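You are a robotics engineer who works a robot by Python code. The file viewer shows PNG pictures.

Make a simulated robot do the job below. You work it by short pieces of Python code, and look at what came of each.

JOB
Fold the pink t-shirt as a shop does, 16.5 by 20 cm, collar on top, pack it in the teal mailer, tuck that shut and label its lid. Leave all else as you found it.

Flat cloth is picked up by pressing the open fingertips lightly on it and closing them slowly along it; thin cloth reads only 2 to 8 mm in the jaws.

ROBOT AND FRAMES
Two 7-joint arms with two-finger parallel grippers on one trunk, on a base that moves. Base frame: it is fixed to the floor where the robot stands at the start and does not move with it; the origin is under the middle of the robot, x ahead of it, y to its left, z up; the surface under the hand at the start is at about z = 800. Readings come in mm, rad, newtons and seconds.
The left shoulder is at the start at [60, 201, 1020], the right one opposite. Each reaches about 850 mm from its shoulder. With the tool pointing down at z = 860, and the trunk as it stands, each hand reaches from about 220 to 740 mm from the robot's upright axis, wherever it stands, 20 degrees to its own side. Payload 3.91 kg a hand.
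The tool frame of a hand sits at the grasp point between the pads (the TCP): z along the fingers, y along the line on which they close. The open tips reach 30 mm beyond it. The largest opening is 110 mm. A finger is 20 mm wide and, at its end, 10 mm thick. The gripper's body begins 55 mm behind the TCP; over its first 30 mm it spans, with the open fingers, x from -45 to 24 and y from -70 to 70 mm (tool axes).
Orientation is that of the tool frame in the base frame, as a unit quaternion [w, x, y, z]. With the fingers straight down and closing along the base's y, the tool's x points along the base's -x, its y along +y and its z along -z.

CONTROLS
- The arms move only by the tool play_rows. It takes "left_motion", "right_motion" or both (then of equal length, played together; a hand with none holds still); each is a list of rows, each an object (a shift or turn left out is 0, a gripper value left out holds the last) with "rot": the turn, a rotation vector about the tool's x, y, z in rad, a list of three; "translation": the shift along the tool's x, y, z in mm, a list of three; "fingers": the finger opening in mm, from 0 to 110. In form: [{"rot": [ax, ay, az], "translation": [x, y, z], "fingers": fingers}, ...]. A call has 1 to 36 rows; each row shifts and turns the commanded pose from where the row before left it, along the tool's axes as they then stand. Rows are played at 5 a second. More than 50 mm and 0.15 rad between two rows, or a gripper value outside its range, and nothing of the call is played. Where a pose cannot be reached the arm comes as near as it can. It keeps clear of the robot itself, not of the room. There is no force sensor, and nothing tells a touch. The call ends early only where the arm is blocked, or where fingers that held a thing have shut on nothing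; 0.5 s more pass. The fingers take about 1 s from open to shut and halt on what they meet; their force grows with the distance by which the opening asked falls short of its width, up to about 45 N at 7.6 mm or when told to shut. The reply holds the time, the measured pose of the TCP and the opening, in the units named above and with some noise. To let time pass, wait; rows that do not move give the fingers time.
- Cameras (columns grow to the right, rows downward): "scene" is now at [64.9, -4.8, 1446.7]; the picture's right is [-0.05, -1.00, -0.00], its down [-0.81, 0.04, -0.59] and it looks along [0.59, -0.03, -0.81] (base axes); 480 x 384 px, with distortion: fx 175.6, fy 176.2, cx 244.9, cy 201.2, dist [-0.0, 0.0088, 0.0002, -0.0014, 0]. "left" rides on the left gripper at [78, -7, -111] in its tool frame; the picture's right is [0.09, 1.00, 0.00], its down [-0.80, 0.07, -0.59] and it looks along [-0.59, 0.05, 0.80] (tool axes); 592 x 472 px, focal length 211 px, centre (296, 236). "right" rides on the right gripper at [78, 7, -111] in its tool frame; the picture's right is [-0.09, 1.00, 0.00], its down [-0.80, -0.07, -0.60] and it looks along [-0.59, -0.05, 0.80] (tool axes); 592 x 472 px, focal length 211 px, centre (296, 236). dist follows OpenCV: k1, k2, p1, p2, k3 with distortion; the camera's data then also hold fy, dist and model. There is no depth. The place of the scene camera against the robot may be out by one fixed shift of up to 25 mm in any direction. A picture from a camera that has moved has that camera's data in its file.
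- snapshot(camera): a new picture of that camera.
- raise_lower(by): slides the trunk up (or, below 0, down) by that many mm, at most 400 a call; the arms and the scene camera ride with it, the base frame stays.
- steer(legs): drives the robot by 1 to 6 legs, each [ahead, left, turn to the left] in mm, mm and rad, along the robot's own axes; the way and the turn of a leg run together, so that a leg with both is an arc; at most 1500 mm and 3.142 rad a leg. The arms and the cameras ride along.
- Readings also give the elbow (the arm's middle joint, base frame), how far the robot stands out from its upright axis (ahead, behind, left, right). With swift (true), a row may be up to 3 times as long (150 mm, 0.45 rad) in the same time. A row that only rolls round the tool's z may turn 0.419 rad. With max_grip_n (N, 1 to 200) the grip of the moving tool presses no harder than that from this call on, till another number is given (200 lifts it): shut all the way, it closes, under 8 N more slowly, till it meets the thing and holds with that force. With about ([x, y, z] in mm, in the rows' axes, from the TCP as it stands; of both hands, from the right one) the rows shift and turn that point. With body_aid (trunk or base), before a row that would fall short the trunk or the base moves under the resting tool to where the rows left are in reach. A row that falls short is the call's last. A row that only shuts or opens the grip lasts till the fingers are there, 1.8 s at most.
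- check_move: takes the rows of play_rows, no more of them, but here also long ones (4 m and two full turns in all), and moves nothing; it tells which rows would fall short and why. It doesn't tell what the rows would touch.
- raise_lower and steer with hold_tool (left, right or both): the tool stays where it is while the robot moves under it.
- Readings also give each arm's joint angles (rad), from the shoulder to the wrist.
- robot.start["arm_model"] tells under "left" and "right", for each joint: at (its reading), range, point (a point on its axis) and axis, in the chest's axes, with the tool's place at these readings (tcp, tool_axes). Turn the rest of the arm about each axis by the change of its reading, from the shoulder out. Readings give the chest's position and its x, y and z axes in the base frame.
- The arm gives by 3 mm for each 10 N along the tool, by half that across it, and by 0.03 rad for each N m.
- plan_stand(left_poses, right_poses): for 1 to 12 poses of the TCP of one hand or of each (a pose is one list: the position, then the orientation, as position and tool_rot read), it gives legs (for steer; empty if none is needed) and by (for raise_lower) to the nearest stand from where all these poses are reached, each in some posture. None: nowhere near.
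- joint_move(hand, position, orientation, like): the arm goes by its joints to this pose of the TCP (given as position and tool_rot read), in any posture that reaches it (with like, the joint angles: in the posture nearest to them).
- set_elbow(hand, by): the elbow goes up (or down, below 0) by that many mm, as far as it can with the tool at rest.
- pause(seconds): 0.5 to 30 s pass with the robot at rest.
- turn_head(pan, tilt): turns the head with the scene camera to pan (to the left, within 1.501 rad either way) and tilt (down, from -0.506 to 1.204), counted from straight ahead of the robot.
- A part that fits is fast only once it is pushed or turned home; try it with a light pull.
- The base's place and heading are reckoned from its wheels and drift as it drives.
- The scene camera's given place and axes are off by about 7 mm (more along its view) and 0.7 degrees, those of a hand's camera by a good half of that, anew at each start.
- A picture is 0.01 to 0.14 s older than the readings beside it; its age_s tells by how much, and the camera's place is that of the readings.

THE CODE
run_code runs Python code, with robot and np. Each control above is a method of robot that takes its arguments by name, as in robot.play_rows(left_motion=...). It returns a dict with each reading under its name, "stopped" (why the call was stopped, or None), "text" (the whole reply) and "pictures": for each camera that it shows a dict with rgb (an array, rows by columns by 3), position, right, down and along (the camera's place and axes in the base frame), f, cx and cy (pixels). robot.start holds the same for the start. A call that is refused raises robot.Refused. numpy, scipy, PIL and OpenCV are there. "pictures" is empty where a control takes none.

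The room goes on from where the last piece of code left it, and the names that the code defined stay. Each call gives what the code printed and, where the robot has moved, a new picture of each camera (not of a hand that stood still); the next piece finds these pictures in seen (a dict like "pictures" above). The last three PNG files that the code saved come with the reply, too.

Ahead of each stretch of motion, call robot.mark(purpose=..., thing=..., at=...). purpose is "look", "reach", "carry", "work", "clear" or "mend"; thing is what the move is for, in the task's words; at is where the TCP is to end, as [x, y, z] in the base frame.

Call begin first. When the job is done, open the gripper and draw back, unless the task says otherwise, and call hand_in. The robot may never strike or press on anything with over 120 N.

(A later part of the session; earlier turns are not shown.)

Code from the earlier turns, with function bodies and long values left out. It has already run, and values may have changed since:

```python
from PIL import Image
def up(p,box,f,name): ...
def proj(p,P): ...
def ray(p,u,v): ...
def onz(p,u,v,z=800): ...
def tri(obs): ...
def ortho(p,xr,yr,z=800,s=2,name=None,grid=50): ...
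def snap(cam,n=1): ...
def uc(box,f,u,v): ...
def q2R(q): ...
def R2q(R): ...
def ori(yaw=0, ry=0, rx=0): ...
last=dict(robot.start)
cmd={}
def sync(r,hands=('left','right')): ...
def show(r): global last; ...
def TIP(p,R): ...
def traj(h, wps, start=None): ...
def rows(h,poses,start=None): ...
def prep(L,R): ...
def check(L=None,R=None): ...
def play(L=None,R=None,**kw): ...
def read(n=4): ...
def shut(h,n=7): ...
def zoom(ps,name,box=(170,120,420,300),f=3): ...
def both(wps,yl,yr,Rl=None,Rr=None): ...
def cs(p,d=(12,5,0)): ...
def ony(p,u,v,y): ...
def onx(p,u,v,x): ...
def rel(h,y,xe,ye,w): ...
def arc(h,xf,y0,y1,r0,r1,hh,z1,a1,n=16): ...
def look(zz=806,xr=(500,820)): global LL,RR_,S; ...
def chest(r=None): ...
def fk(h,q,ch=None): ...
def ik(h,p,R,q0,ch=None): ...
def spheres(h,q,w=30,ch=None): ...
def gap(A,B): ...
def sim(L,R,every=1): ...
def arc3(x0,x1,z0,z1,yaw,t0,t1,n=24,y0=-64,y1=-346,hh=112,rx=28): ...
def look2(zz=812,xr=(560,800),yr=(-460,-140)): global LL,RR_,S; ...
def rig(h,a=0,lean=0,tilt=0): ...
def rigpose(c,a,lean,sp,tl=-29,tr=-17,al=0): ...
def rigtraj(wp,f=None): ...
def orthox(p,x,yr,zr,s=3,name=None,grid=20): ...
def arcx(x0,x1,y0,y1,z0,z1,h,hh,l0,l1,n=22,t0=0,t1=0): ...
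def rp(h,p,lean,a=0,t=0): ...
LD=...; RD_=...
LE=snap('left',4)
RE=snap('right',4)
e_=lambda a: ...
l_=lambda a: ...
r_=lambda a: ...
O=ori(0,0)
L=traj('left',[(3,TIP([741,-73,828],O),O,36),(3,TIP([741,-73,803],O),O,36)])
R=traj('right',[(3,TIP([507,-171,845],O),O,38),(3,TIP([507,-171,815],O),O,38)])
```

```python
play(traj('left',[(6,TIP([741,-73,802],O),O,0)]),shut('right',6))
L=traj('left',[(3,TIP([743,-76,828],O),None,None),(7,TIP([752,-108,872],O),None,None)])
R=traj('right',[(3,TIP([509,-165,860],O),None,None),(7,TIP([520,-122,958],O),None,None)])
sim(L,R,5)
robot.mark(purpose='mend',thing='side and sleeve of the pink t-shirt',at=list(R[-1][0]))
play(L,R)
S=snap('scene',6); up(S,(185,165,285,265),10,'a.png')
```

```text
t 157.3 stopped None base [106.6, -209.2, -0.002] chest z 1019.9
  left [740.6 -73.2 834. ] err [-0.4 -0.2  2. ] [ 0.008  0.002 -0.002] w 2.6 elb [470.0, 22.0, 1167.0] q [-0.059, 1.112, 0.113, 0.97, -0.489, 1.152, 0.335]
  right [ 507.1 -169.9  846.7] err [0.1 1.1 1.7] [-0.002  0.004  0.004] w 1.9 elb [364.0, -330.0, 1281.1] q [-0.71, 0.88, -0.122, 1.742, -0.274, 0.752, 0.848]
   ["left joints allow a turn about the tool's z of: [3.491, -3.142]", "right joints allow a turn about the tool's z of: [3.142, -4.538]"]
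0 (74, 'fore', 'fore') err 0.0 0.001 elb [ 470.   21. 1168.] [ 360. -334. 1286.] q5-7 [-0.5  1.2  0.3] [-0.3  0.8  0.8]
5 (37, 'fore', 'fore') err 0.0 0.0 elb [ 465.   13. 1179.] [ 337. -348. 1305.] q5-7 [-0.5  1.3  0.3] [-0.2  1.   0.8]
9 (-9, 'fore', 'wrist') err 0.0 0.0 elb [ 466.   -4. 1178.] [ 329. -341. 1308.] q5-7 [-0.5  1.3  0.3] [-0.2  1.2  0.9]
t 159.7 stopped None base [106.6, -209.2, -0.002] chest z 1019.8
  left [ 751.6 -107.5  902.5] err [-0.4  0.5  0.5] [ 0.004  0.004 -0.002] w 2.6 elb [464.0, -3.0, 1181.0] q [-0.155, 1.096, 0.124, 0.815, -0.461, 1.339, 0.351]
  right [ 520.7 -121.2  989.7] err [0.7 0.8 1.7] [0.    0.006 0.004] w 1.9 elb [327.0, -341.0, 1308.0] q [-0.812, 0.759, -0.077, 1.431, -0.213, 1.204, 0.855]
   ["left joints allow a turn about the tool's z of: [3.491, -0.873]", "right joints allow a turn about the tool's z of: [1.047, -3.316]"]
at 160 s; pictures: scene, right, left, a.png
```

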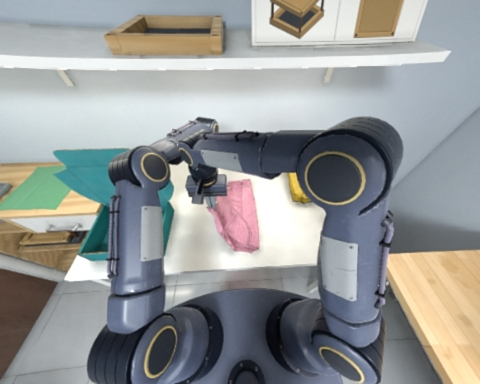

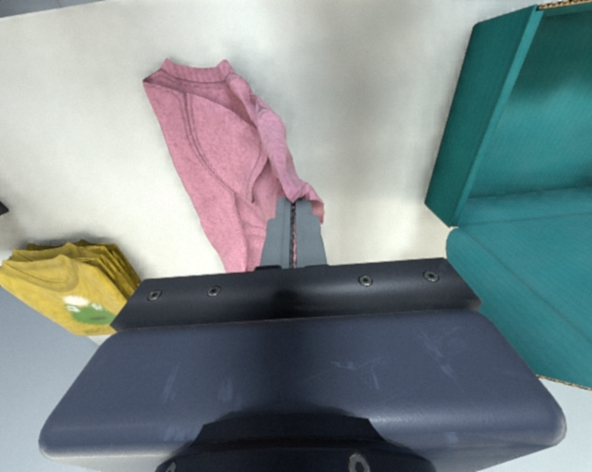

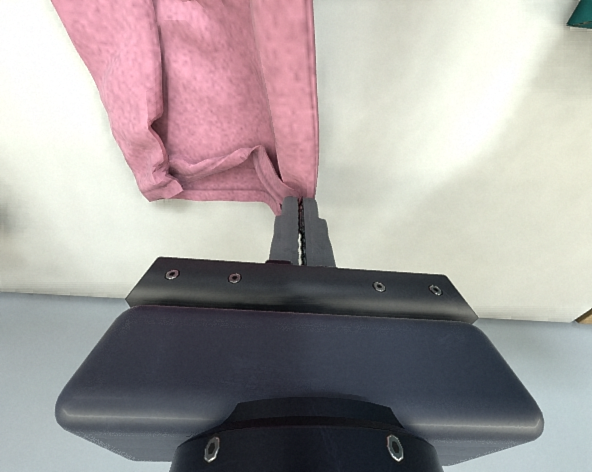

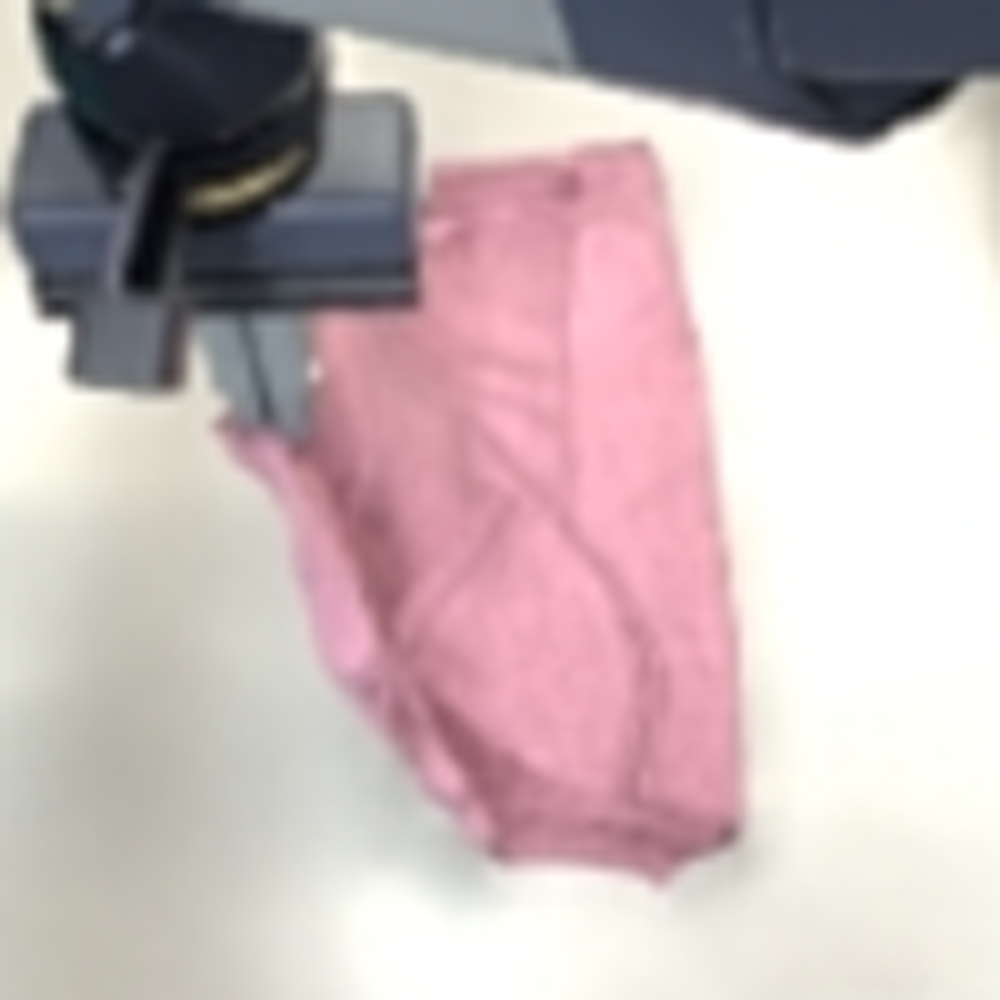

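```python
LF=snap('left',4);RF=snap('right',4);SF=snap('scene',6)
a=ortho(LF,(620,820),(-310,-60),s=2.8,z=806,grid=20);b=ortho(RF,(400,700),(-310,-60),s=2.8,z=806,grid=20)
Image.fromarray(a).save('a.png');Image.fromarray(b).save('b.png')
ortho(cs(SF),(380,820),(-340,-30),s=2.3,name='c.png',z=806)
print(gap(spheres('left',last['left_joint angles'],3),spheres('right',last['right_joint angles'],3)))
```

```text
(-9, 'fore', 'wrist')
at 160 s; pictures: a.png, b.png, c.png
```

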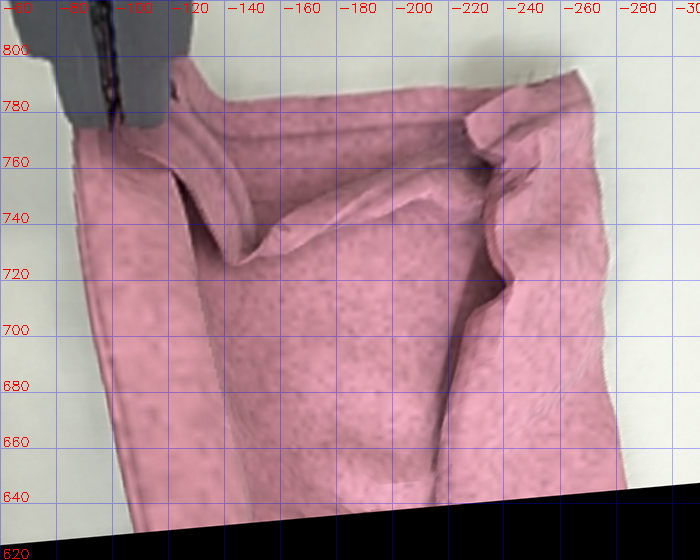

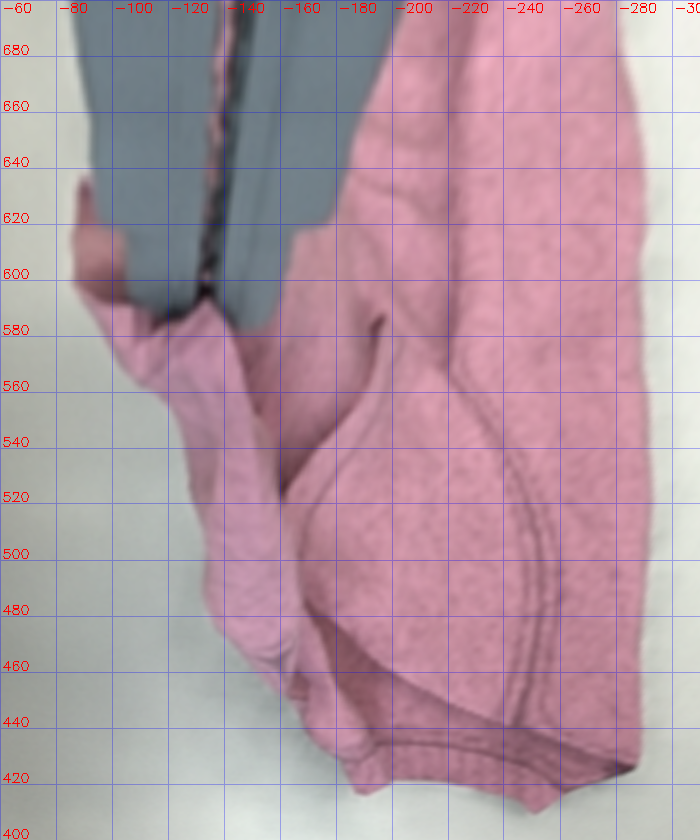

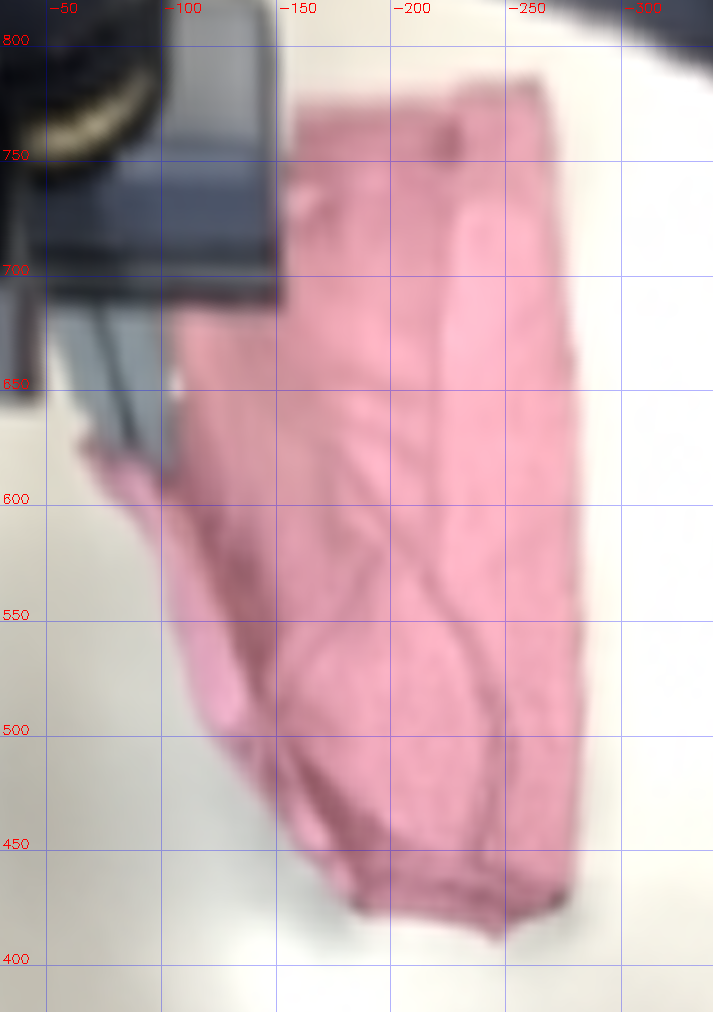

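```python
Ra=ori(0,0,24);Rb=ori(0,-4,46)
R=traj('right',[(4,TIP([522,-85,935],Ra),Ra,None),(6,TIP([526,-5,852],Rb),Rb,None)])
L=traj('left',[(4,TIP([756,-88,858],O),None,None),(6,TIP([760,-66,828],O),None,None)])
sim(L,R,2);c=check(L,R)
```

```text
0 (7, 'fore', 'wrist') err 0.0 0.0 elb [ 467.   -2. 1177.] [ 331. -355. 1310.] q5-7 [-0.5  1.3  0.3] [-0.2  1.1  0.8]
2 (30, 'fore', 'body') err 0.0 0.0 elb [ 468.    4. 1174.] [ 341. -379. 1308.] q5-7 [-0.5  1.3  0.3] [-0.1  0.9  0.7]
4 (40, 'fore', 'body') err 0.0 0.0 elb [ 470.    8. 1171.] [ 358. -394. 1299.] q5-7 [-0.5  1.3  0.3] [0.  0.7 0.6]
6 (56, 'fore', 'body') err 0.0 0.0 elb [ 472.   12. 1166.] [ 384. -398. 1280.] q5-7 [-0.5  1.3  0.3] [0.1 0.5 0.5]
8 (79, 'fore', 'body') err 0.0 0.0 elb [ 474.   15. 1162.] [ 422. -401. 1243.] q5-7 [-0.5  1.3  0.3] [0.1 0.3 0.4]
9 (93, 'cam', 'body') err 0.0 0.0 elb [ 475.   17. 1159.] [ 444. -403. 1215.] q5-7 [-0.5  1.3  0.3] [0.1 0.2 0.3]
left 10 rows; max step 6.5 0.0
right 10 rows; max step 24.3 0.105
every row is in reach
at 160 s; pictures: scene
```

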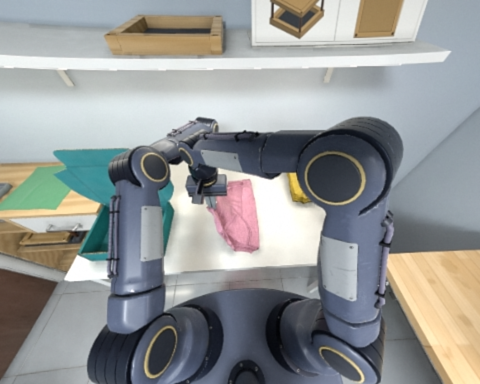

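```python
robot.mark(purpose='mend',thing='side and sleeve of the pink t-shirt',at=list(R[-1][0]))
play(L,R)
LF=snap('left',4);RF=snap('right',4);SF=snap('scene',6)
a=ortho(LF,(620,820),(-310,-30),s=2.8,z=806,grid=20);b=ortho(RF,(390,700),(-310,30),s=2.8,z=806,grid=20)
Image.fromarray(a).save('a.png');Image.fromarray(b).save('b.png')
ortho(cs(SF),(380,820),(-340,40),s=2.3,name='c.png',z=806)
```

```text
t 162.5 stopped None base [106.6, -209.2, -0.002] chest z 1019.9
  left [759.4 -65.7 857.7] err [-0.6  0.3 -0.3] [ 0.004  0.004 -0.002] w 2.6 elb [472.0, 17.0, 1162.0] q [-0.066, 1.131, 0.108, 0.838, -0.468, 1.253, 0.283]
  right [524.5 -25.4 873.9] err [0.6 1.1 1.1] [-0.003 -0.     0.001] w 1.9 elb [442.0, -404.0, 1217.0] q [-0.278, 1.007, 0.417, 1.749, 0.134, 0.147, 0.344]
   ["left joints allow a turn about the tool's z of: [3.491, -2.967]", "right joints allow a turn about the tool's z of: [3.665, -4.538]"]
at 163 s; pictures: scene, right, left, a.png, b.png, c.png
```

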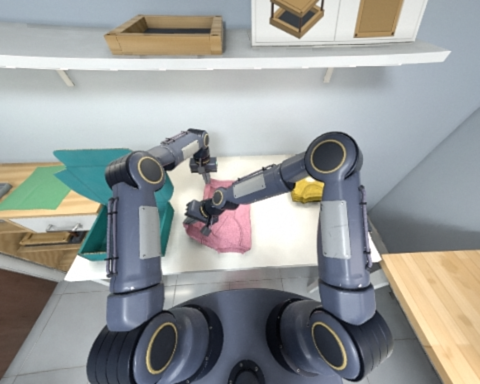

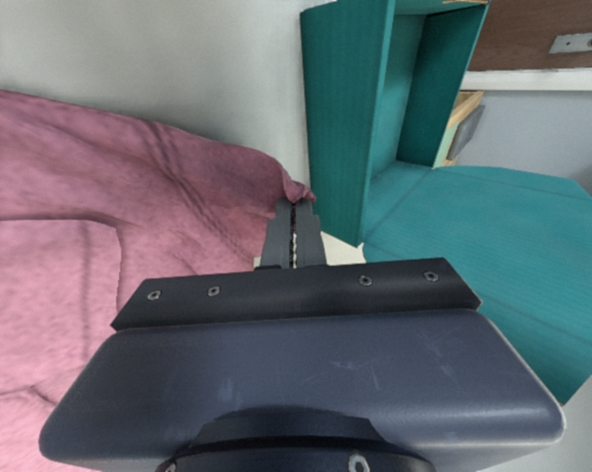

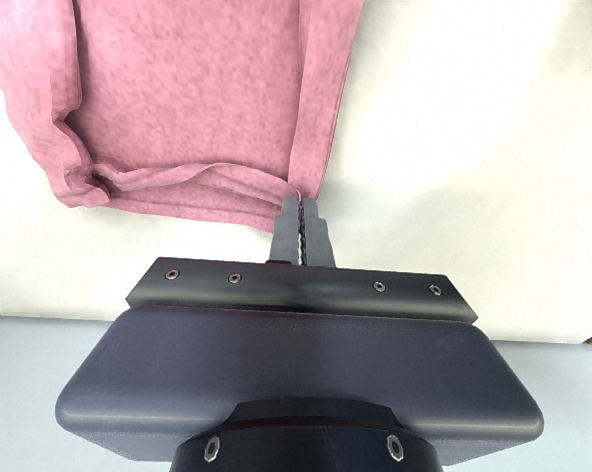

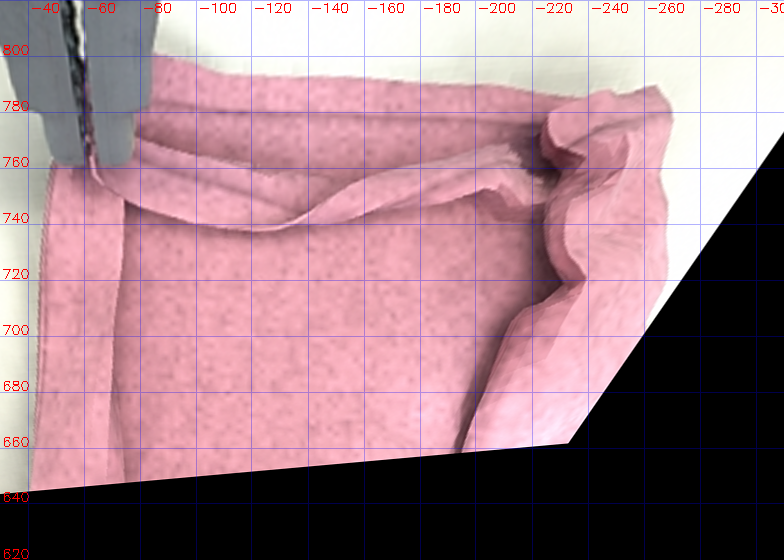

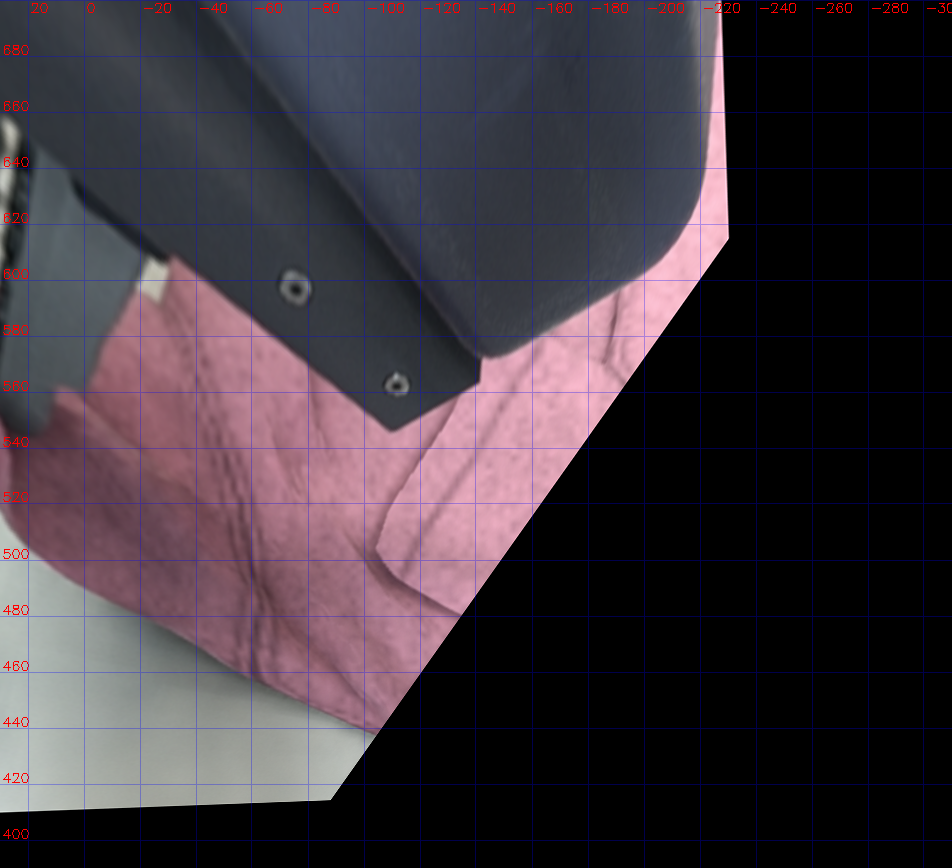

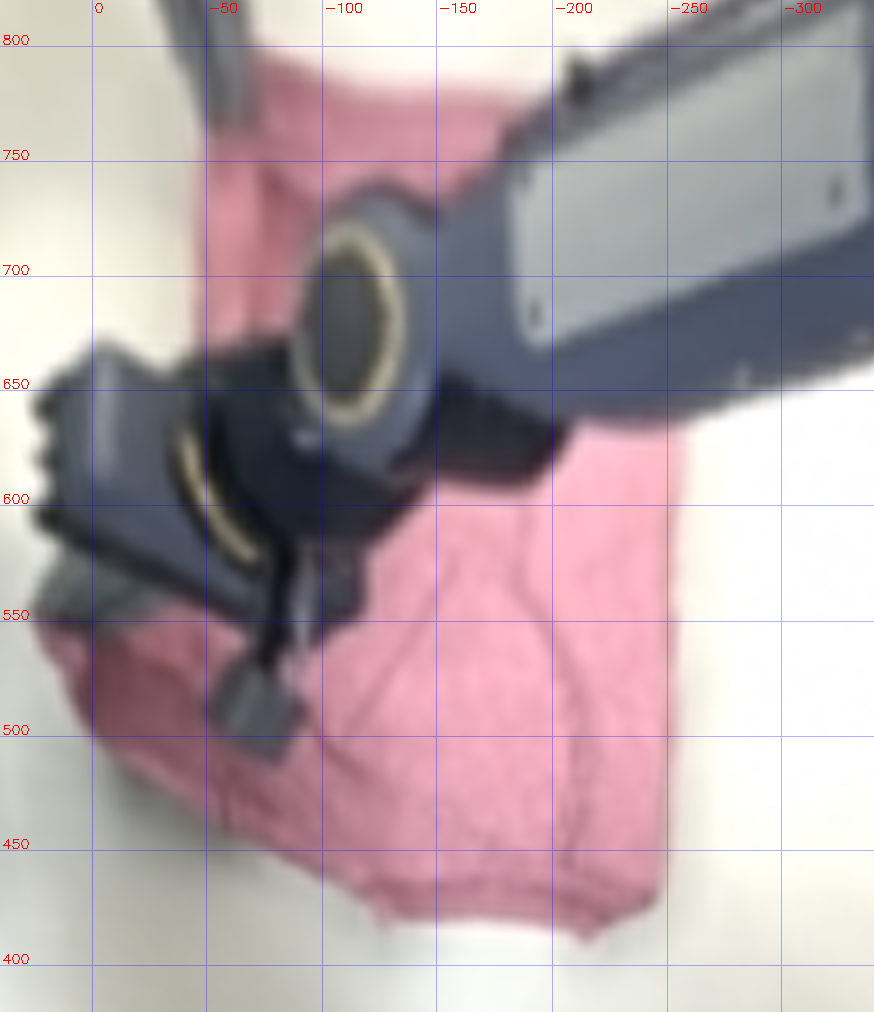

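```python
R=traj('right',[(4,TIP([525,-45,866],ori(0,-4,42)),ori(0,-4,42),None),(4,TIP([523,-105,858],ori(0,-3,38)),ori(0,-3,38),None),(5,TIP([521,-163,826],ori(0,-2,34)),ori(0,-2,34),None)])
L=traj('left',[(4,TIP([761,-84,835],ori(0,-3,7)),ori(0,-3,7),None),(4,TIP([763,-110,833],ori(0,-6,15)),ori(0,-6,15),None),(5,TIP([765,-134,820],ori(0,-9,24)),ori(0,-9,24),None)])
sim(L,R,3);c=check(L,R)
def look3(zz=808):
    global LF,RF,SF
    LF=snap('left',4);RF=snap('right',4);SF=snap('scene',6)
    a=ortho(LF,(620,820),(-310,-30),s=2.6,z=zz,grid=20);b=ortho(RF,(390,640),(-310,-30),s=2.6,z=zz,grid=20)
    Image.fromarray(np.vstack([a,b])).save('a.png')
    ortho(cs(SF),(380,820),(-340,0),s=2.3,name='c.png',z=zz)
if 'every row' in c['text']:
    robot.mark(purpose='work',thing='side and sleeve of the pink t-shirt',at=list(R[-1][0]))
    play(L,R); look3()
```

```text
0 (90, 'fore', 'body') err 0.001 0.001 elb [ 474.   10. 1164.] [ 437. -407. 1225.] q5-7 [-0.5  1.2  0.3] [0.1 0.2 0.4]
3 (83, 'fore', 'body') err 0.001 0.001 elb [ 471.  -13. 1170.] [ 421. -420. 1245.] q5-7 [-0.5  1.2  0.4] [0.1 0.2 0.4]
6 (80, 'fore', 'wrist') err 0.0 0.0 elb [ 470.  -44. 1169.] [ 411. -445. 1254.] q5-7 [-0.6  1.2  0.5] [0.1 0.3 0.3]
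9 (76, 'fore', 'fore') err 0.001 0.001 elb [ 470.  -72. 1161.] [ 405. -465. 1256.] q5-7 [-0.7  1.3  0.5] [0.1 0.3 0.3]
12 (70, 'fore', 'fore') err 0.001 0.001 elb [ 469.  -98. 1148.] [ 408. -478. 1250.] q5-7 [-0.7  1.3  0.6] [0.  0.3 0.2]
left 13 rows; max step 8.0 0.037
right 13 rows; max step 15.8 0.018
every row is in reach
t 166.2 stopped None base [106.6, -209.2, -0.002] chest z 1019.9
  left [ 760.2 -146.3  847.6] err [-0.1 -0.2  0.5] [ 0.007 -0.    -0.001] w 2.6 elb [467.0, -98.0, 1152.0] q [-0.396, 1.288, -0.11, 0.805, -0.703, 1.258, 0.593]
  right [ 519.9 -179.7  852.8] err [-0.1  0.1  1.9] [ 0.003 -0.     0.006] w 1.9 elb [404.0, -476.0, 1254.0] q [-0.098, 0.78, 0.288, 1.955, 0.058, 0.319, 0.248]
   ["left joints allow a turn about the tool's z of: [3.665, -2.618]", "right joints allow a turn about the tool's z of: [3.665, -4.363]"]
at 166 s; pictures: scene, right, left, a.png, c.png
```

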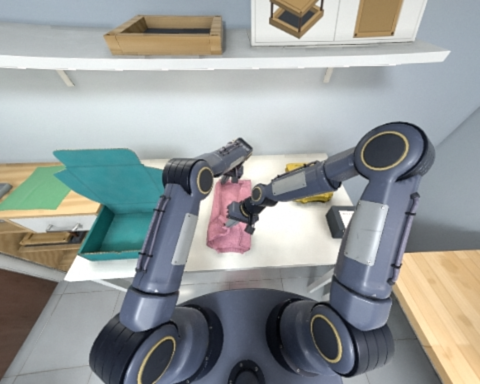

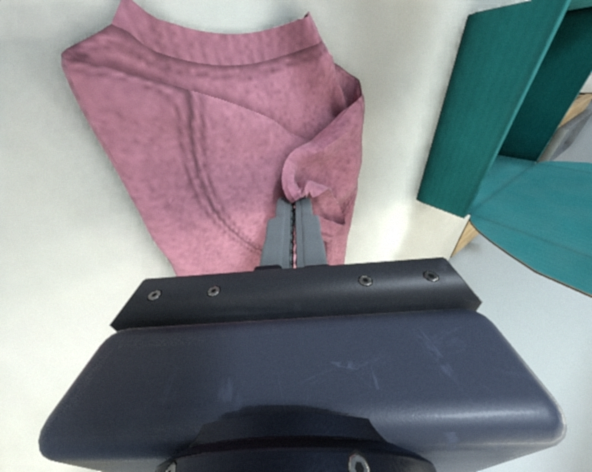

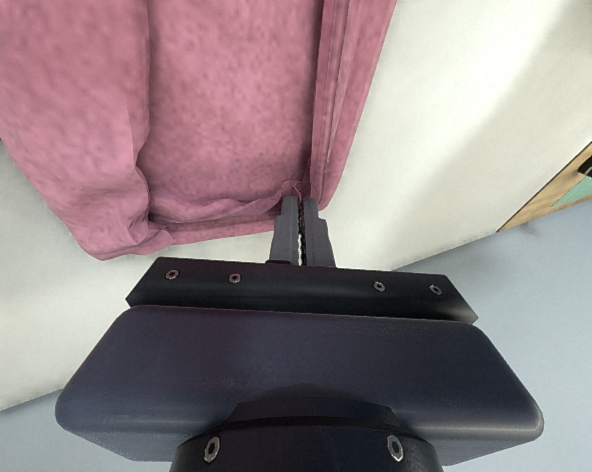

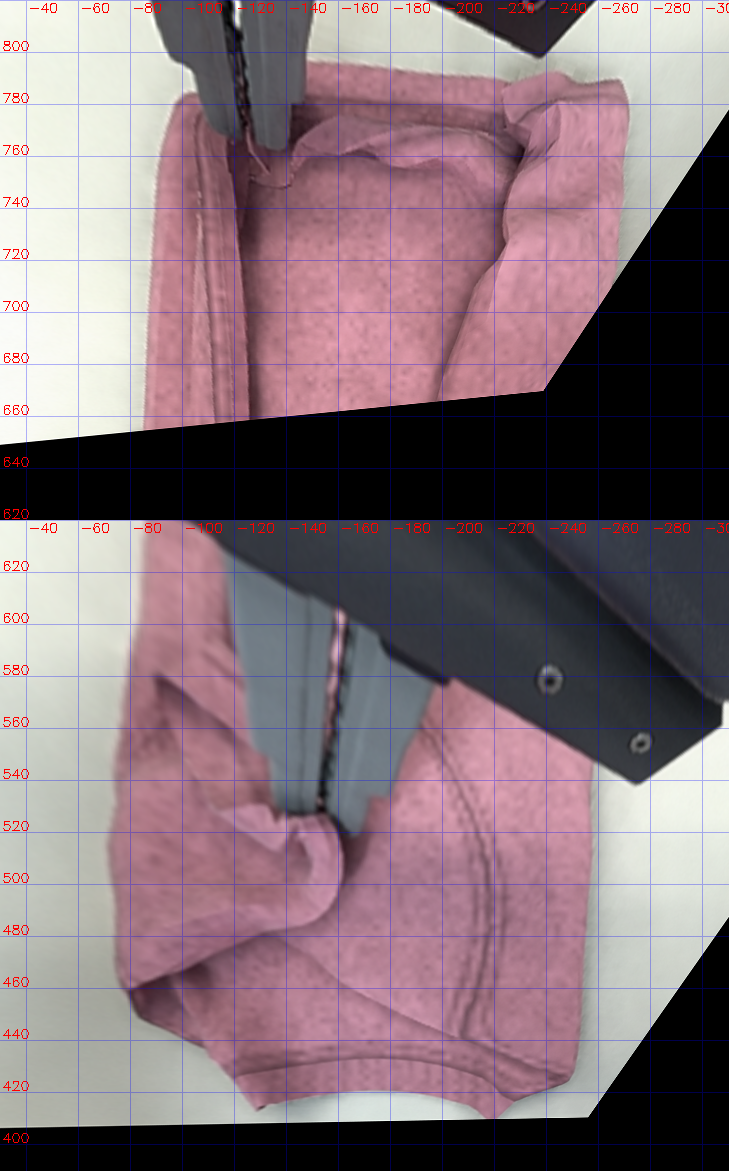

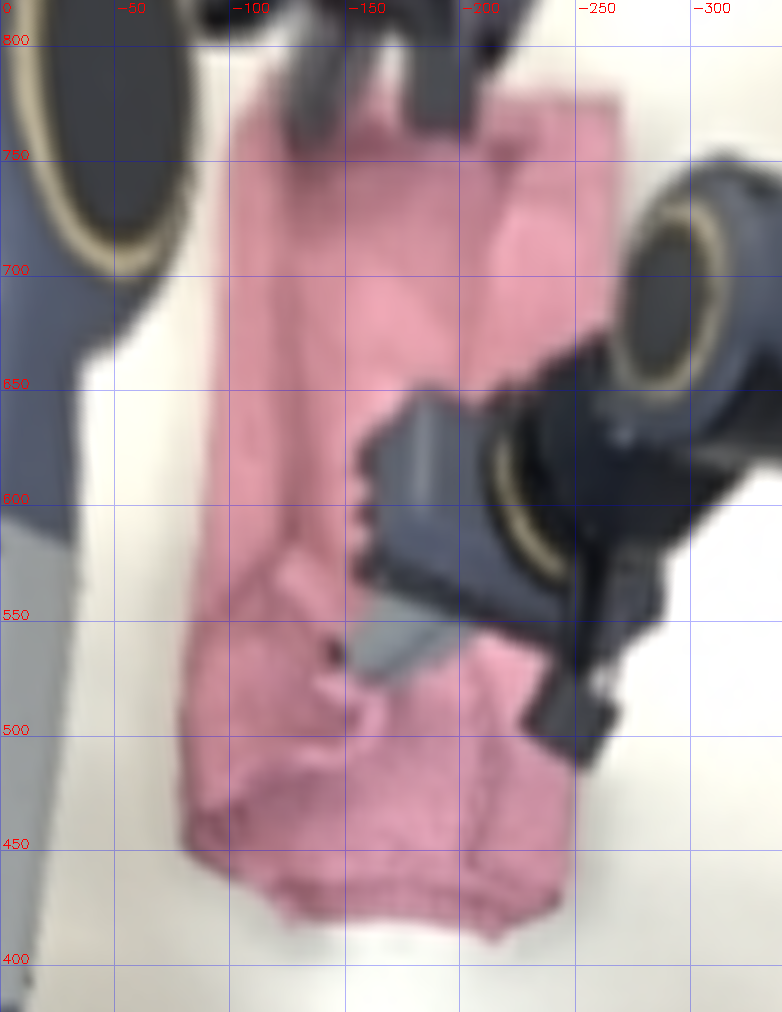

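```python
r=robot.snapshot(camera='scene'); print({h:(cmd[h][0].round(1),cmd[h][2]) for h in cmd})
Ra=ori(0,-2,36);La=ori(0,-10,27)
R=traj('right',[(6,TIP([520,-189,819],Ra),Ra,None)])
L=traj('left',[(6,TIP([767,-152,814],La),La,None)])
sim(L,R,5);c=check(L,R)
if 'every row' in c['text']:
    robot.mark(purpose='work',thing='side and sleeve of the pink t-shirt',at=list(R[-1][0]))
    play(L,R); look3()
```

```text
{'left': (array([ 760.3, -146.1,  847.1]), 0.0), 'right': (array([ 520. , -179.8,  850.9]), 0.0)}
0 (71, 'fore', 'fore') err 0.0 0.0 elb [ 469. -103. 1146.] [ 408. -483. 1249.] q5-7 [-0.7  1.3  0.6] [0.1 0.3 0.2]
5 (74, 'fore', 'fore') err 0.0 0.0 elb [ 469. -121. 1131.] [ 408. -511. 1239.] q5-7 [-0.7  1.3  0.6] [0.1 0.3 0.1]
left 6 rows; max step 3.4 0.009
right 6 rows; max step 4.7 0.006
every row is in reach
t 167.9 stopped None base [106.6, -209.2, -0.002] chest z 1019.9
  left [ 761.6 -164.9  840.3] err [-0.2  0.5 -0. ] [ 0.003  0.001 -0.005] w 2.6 elb [467.0, -119.0, 1135.0] q [-0.436, 1.356, -0.133, 0.731, -0.721, 1.299, 0.618]
  right [ 518.9 -206.5  844.8] err [-0.1  0.1  1.5] [ 0.002 -0.     0.005] w 1.9 elb [404.0, -509.0, 1242.0] q [0.051, 0.778, 0.354, 1.993, 0.056, 0.307, 0.152]
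   ["left joints allow a turn about the tool's z of: [3.665, -2.618]", "right joints allow a turn about the tool's z of: [3.84, -4.189]"]
at 168 s; pictures: scene, right, left, a.png, c.png
```

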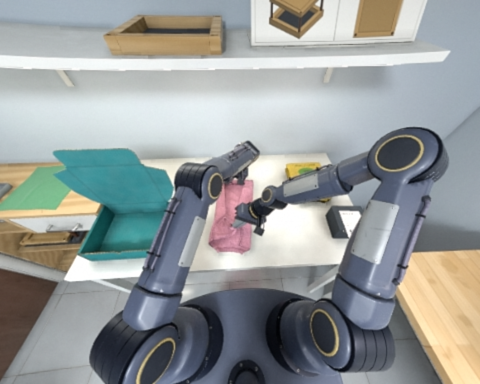

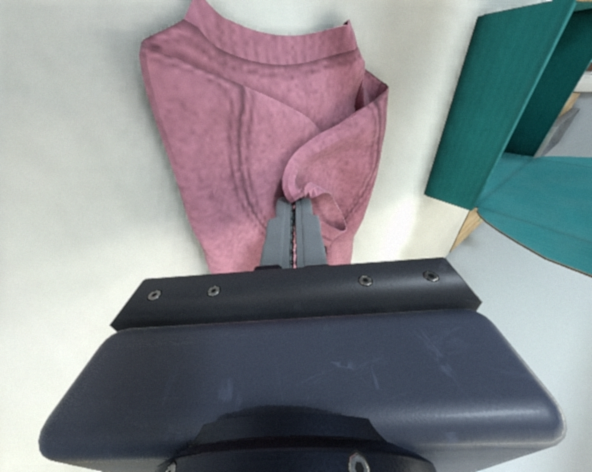

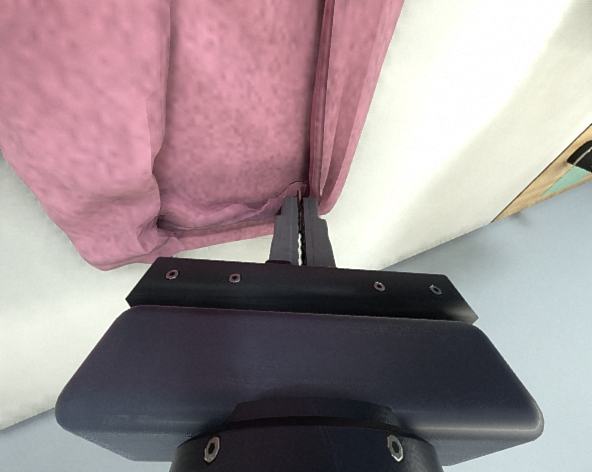

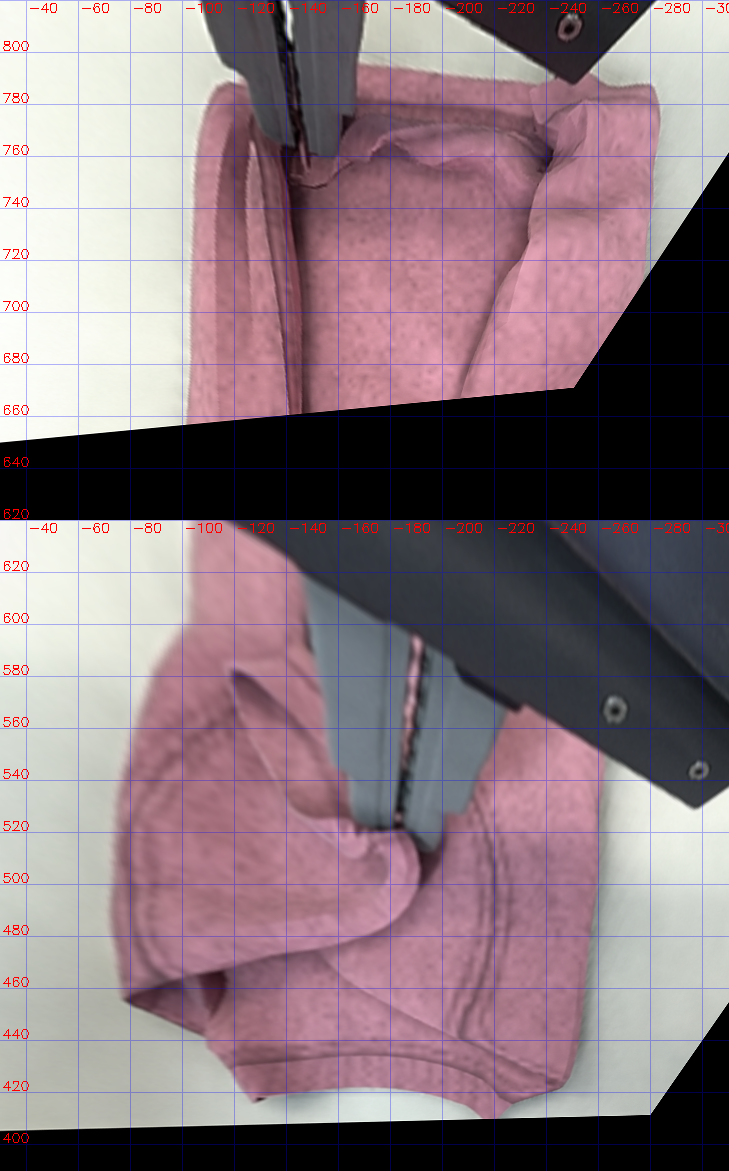

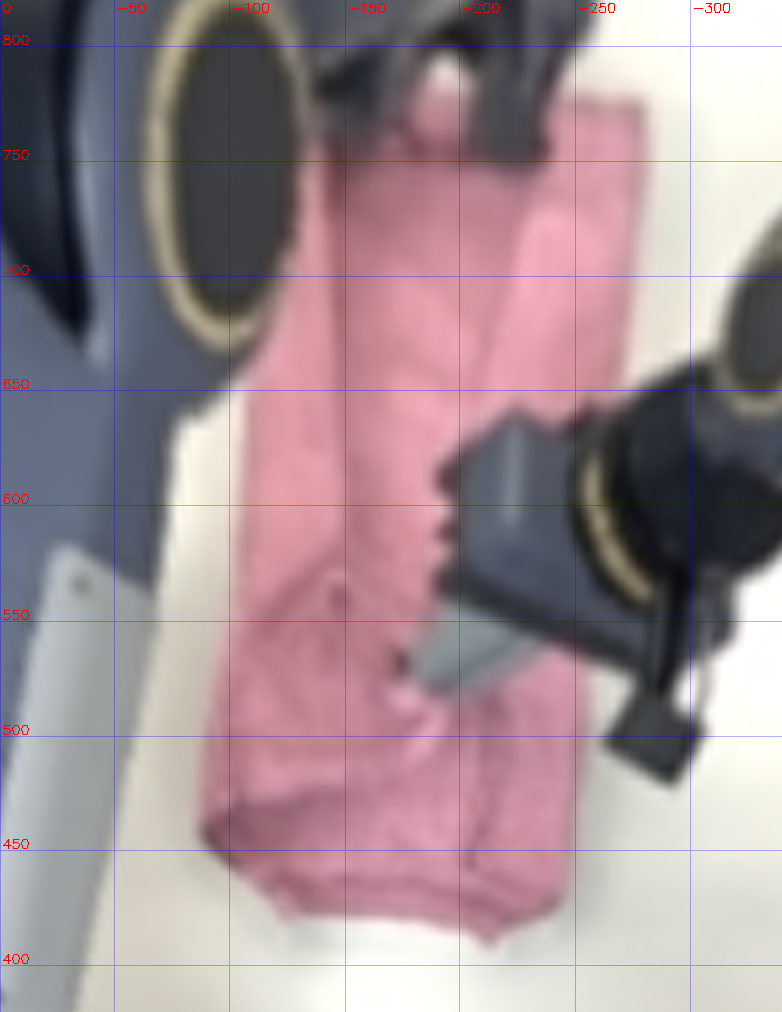

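```python
def op(p,ry,rx,yaw=0):
    R_=ori(yaw,ry,rx); return TIP(p,R_),R_
R=traj('right',[(2,*op([520,-191,820],-2,26),16),(4,*op([519,-238,818],-2,12),16),(4,*op([510,-215,880],-2,4),16)])
L=traj('left',[(2,*op([767,-153,815],-10,20),16),(4,*op([766,-190,814],-10,8),16),(4,*op([750,-170,875],-8,0),16)])
sim(L,R,3);c=check(L,R)
if 'every row' in c['text']:
    robot.mark(purpose='clear',thing='side and sleeve of the pink t-shirt',at=list(R[-1][0]))
    play(L,R); look3()
```

```text
0 (70, 'fore', 'fore') err 0.0 0.0 elb [ 469. -109. 1141.] [ 400. -480. 1257.] q5-7 [-0.7  1.3  0.6] [0.  0.3 0.2]
3 (66, 'fore', 'fore') err 0.0 0.0 elb [ 470.  -90. 1152.] [ 377. -431. 1285.] q5-7 [-0.6  1.2  0.6] [-0.1  0.4  0.4]
6 (68, 'fore', 'fore') err 0.001 0.0 elb [ 470.  -72. 1160.] [ 360. -403. 1298.] q5-7 [-0.6  1.1  0.6] [-0.2  0.5  0.5]
9 (59, 'fore', 'fore') err 0.0 0.0 elb [ 453.  -32. 1200.] [ 322. -384. 1319.] q5-7 [-0.5  1.1  0.5] [-0.2  0.8  0.7]
left 10 rows; max step 25.6 0.061
right 10 rows; max step 26.4 0.087
every row is in reach
t 170.3 stopped None base [106.6, -209.2, -0.002] chest z 1019.7
  left [ 746.3 -169.1  905.3] err [0.5 0.9 0.6] [ 0.006  0.002 -0.002] w 15.5 elb [452.0, -27.0, 1201.0] q [-0.258, 1.061, 0.122, 0.958, -0.527, 1.15, 0.518]
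  right [ 509.1 -216.3  912.2] err [0.1 0.8 2.3] [0.002 0.003 0.005] w 16.0 elb [320.0, -385.0, 1320.0] q [-0.71, 0.639, -0.201, 1.843, -0.195, 0.796, 0.686]
   ["left joints allow a turn about the tool's z of: [3.665, -2.967]", "right joints allow a turn about the tool's z of: [3.316, -4.363]"]
at 170 s; pictures: scene, right, left, a.png, c.png
```

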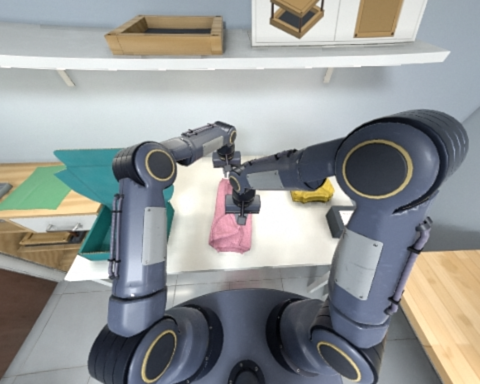

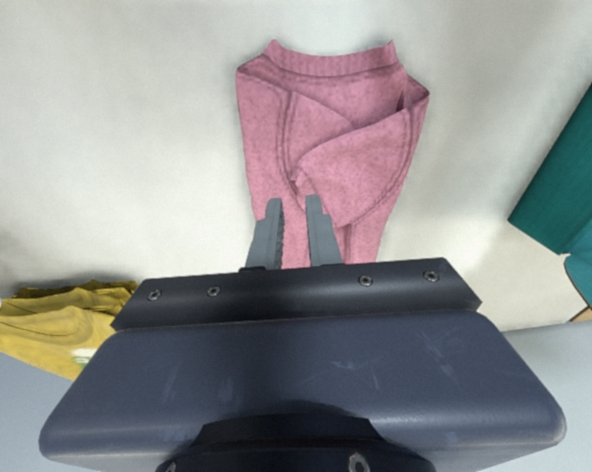

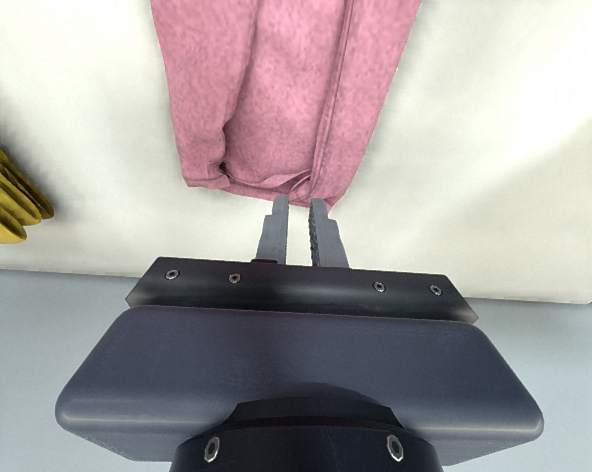

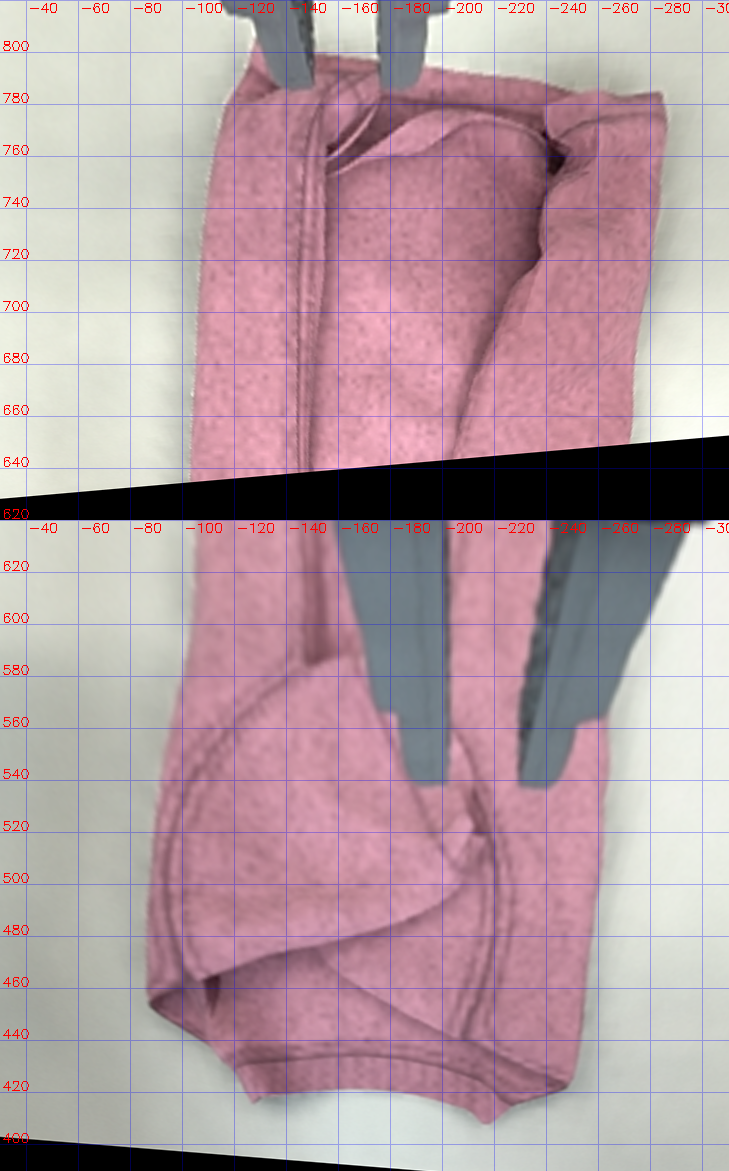

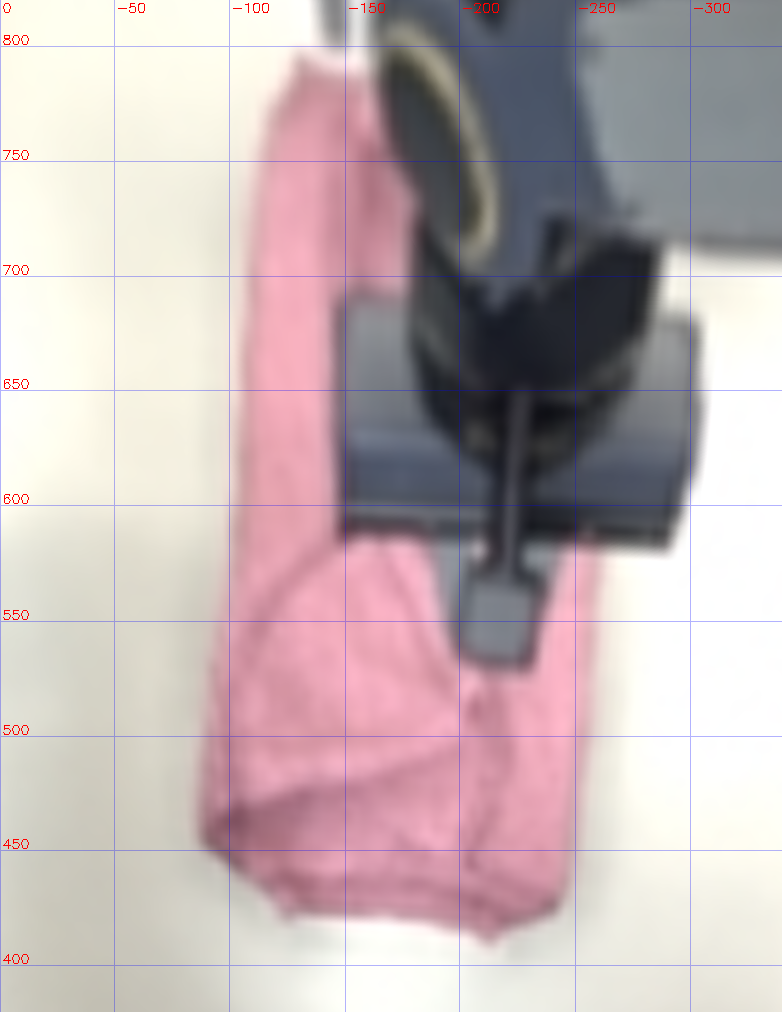

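```python
La=ori(-94,0,0);Ra=ori(84,0,10)
L=traj('left',[(6,*op([700,-140,880],-4,0,-47),36),(6,*op([660,-120,855],0,0,-94),56),(3,*op([658,-120,815],0,0,-94),56),(2,*op([658,-120,803],0,0,-94),56)])
R=traj('right',[(6,*op([500,-170,885],-1,7,42),36),(6,*op([503,-108,860],0,10,84),56),(3,*op([503,-107,818],0,10,84),56),(2,*op([503,-107,805],0,10,84),56)])
sim(L,R,2);c=check(L,R)
```

```text
0 (63, 'fore', 'fore') err 0.0 0.0 elb [ 451.  -19. 1205.] [ 324. -387. 1318.] q5-7 [-0.5  1.2  0.4] [-0.2  0.8  0.6]
2 (64, 'fore', 'fore') err 0.0 0.001 elb [ 4.450e+02 -1.000e+00  1.213e+03] [ 329. -391. 1316.] q5-7 [-0.6  1.2  0.1] [-0.2  0.8  0.4]
4 (60, 'fore', 'fore') err 0.001 0.0 elb [ 440.   14. 1219.] [ 337. -392. 1312.] q5-7 [-0.6  1.2 -0.1] [-0.3  0.8  0.2]
6 (53, 'fore', 'fore') err 0.0 0.0 elb [ 436.   29. 1222.] [ 348. -390. 1305.] q5-7 [-0.7  1.2 -0.4] [-0.3  0.8  0. ]
8 (27, 'body', 'body') err 0.0 0.0 elb [ 432.   44. 1223.] [ 363. -381. 1294.] q5-7 [-0.7  1.2 -0.6] [-0.4  0.8 -0.2]
10 (15, 'body', 'body') err 0.0 0.0 elb [ 433.   56. 1218.] [ 379. -373. 1280.] q5-7 [-0.7  1.2 -0.8] [-0.4  0.8 -0.3]
12 (15, 'body', 'body') err 0.001 0.001 elb [ 439.   59. 1209.] [ 391. -369. 1270.] q5-7 [-0.8  1.1 -1. ] [-0.4  0.8 -0.4]
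14 (14, 'body', 'body') err 0.001 0.001 elb [ 447.   57. 1197.] [ 402. -358. 1257.] q5-7 [-0.8  1.1 -0.9] [-0.5  0.7 -0.4]
16 (14, 'body', 'body') err 0.0 0.0 elb [ 451.   56. 1191.] [ 407. -353. 1251.] q5-7 [-0.8  1.1 -0.9] [-0.5  0.7 -0.4]
left 17 rows; max step 16.0 0.137
right 17 rows; max step 16.8 0.122
every row is in reach
at 170 s; pictures: scene
```

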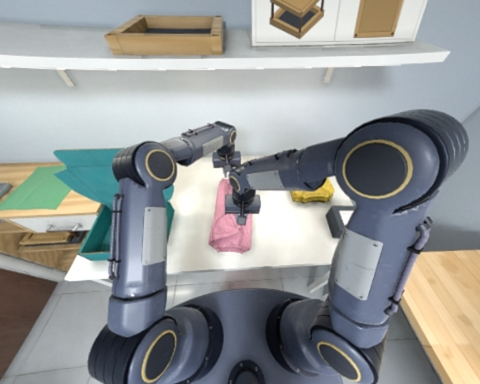

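```python
robot.mark(purpose='work',thing='side fold of the pink t-shirt',at=list(L[-1][0]))
play(L,R)
L=traj('left',[(3,*op([662,-120,845],0,0,-94),56),(5,*op([750,-140,868],-4,-4,-94),42),(4,*op([764,-146,862],-3,-5,-94),40)])
R=traj('right',[(3,*op([503,-112,850],0,10,84),56),(5,*op([620,-262,885],-4,8,84),42),(4,*op([752,-258,862],-3,5,84),40)])
sim(L,R,1);c=check(L,R)
```

```text
t 174.0 stopped None base [106.6, -209.2, -0.002] chest z 1019.9
  left [ 657.7 -119.1  835.7] err [-0.3  0.9  2.7] [ 0.001 -0.004 -0.003] w 55.4 elb [448.0, 56.0, 1195.0] q [0.019, 0.981, 0.387, 1.384, -0.78, 1.056, -0.937]
  right [ 503.  -111.3  837.3] err [0.  0.9 2.8] [ 0.003 -0.002  0.   ] w 55.9 elb [404.0, -354.0, 1253.0] q [-0.529, 0.946, 0.178, 1.705, -0.48, 0.66, -0.419]
   ["left joints allow a turn about the tool's z of: [2.269, -4.712]", "right joints allow a turn about the tool's z of: [4.538, -2.967]"]
0 (14, 'body', 'body') err 0.001 0.0 elb [ 445.   56. 1200.] [ 400. -360. 1259.] q5-7 [-0.8  1.1 -0.9] [-0.5  0.7 -0.4]
1 (15, 'body', 'body') err 0.001 0.0 elb [ 442.   57. 1205.] [ 394. -367. 1266.] q5-7 [-0.8  1.1 -1. ] [-0.5  0.7 -0.4]
2 (18, 'body', 'body') err 0.001 0.001 elb [ 439.   57. 1208.] [ 389. -373. 1272.] q5-7 [-0.7  1.1 -1. ] [-0.4  0.8 -0.4]
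3 (21, 'body', 'body') err 0.001 0.0 elb [ 440.   57. 1207.] [ 384. -386. 1278.] q5-7 [-0.7  1.2 -1. ] [-0.4  0.8 -0.5]
4 (21, 'body', 'body') err 0.0 0.0 elb [ 447.   51. 1199.] [ 380. -413. 1283.] q5-7 [-0.7  1.2 -1. ] [-0.5  0.8 -0.6]
5 (40, 'body', 'body') err 0.0 0.0 elb [ 456.   42. 1188.] [ 378. -441. 1283.] q5-7 [-0.7  1.2 -1.1] [-0.5  0.8 -0.7]
6 (62, 'body', 'body') err 0.0 0.0 elb [ 464.   32. 1175.] [ 380. -459. 1279.] q5-7 [-0.7  1.3 -1.1] [-0.5  0.9 -0.8]
7 (69, 'body', 'body') err 0.0 0.0 elb [ 469.   27. 1168.] [ 390. -462. 1270.] q5-7 [-0.7  1.3 -1.1] [-0.5  0.9 -0.8]
8 (63, 'body', 'body') err 0.001 0.0 elb [ 472.   23. 1162.] [ 407. -454. 1256.] q5-7 [-0.7  1.3 -1.1] [-0.5  1.  -0.9]
9 (56, 'body', 'body') err 0.001 0.0 elb [ 475.   19. 1157.] [ 426. -444. 1236.] q5-7 [-0.7  1.3 -1.2] [-0.5  1.1 -0.9]
10 (48, 'body', 'body') err 0.0 0.0 elb [ 477.   16. 1153.] [ 447. -430. 1210.] q5-7 [-0.7  1.3 -1.2] [-0.5  1.1 -1. ]
11 (38, 'body', 'body') err 0.0 0.001 elb [ 479.   15. 1149.] [ 468. -410. 1175.] q5-7 [-0.7  1.3 -1.2] [-0.5  1.2 -1. ]
left 12 rows; max step 24.5 0.02
right 12 rows; max step 52.0 0.016
every row is in reach
at 174 s; pictures: scene, right, left
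```

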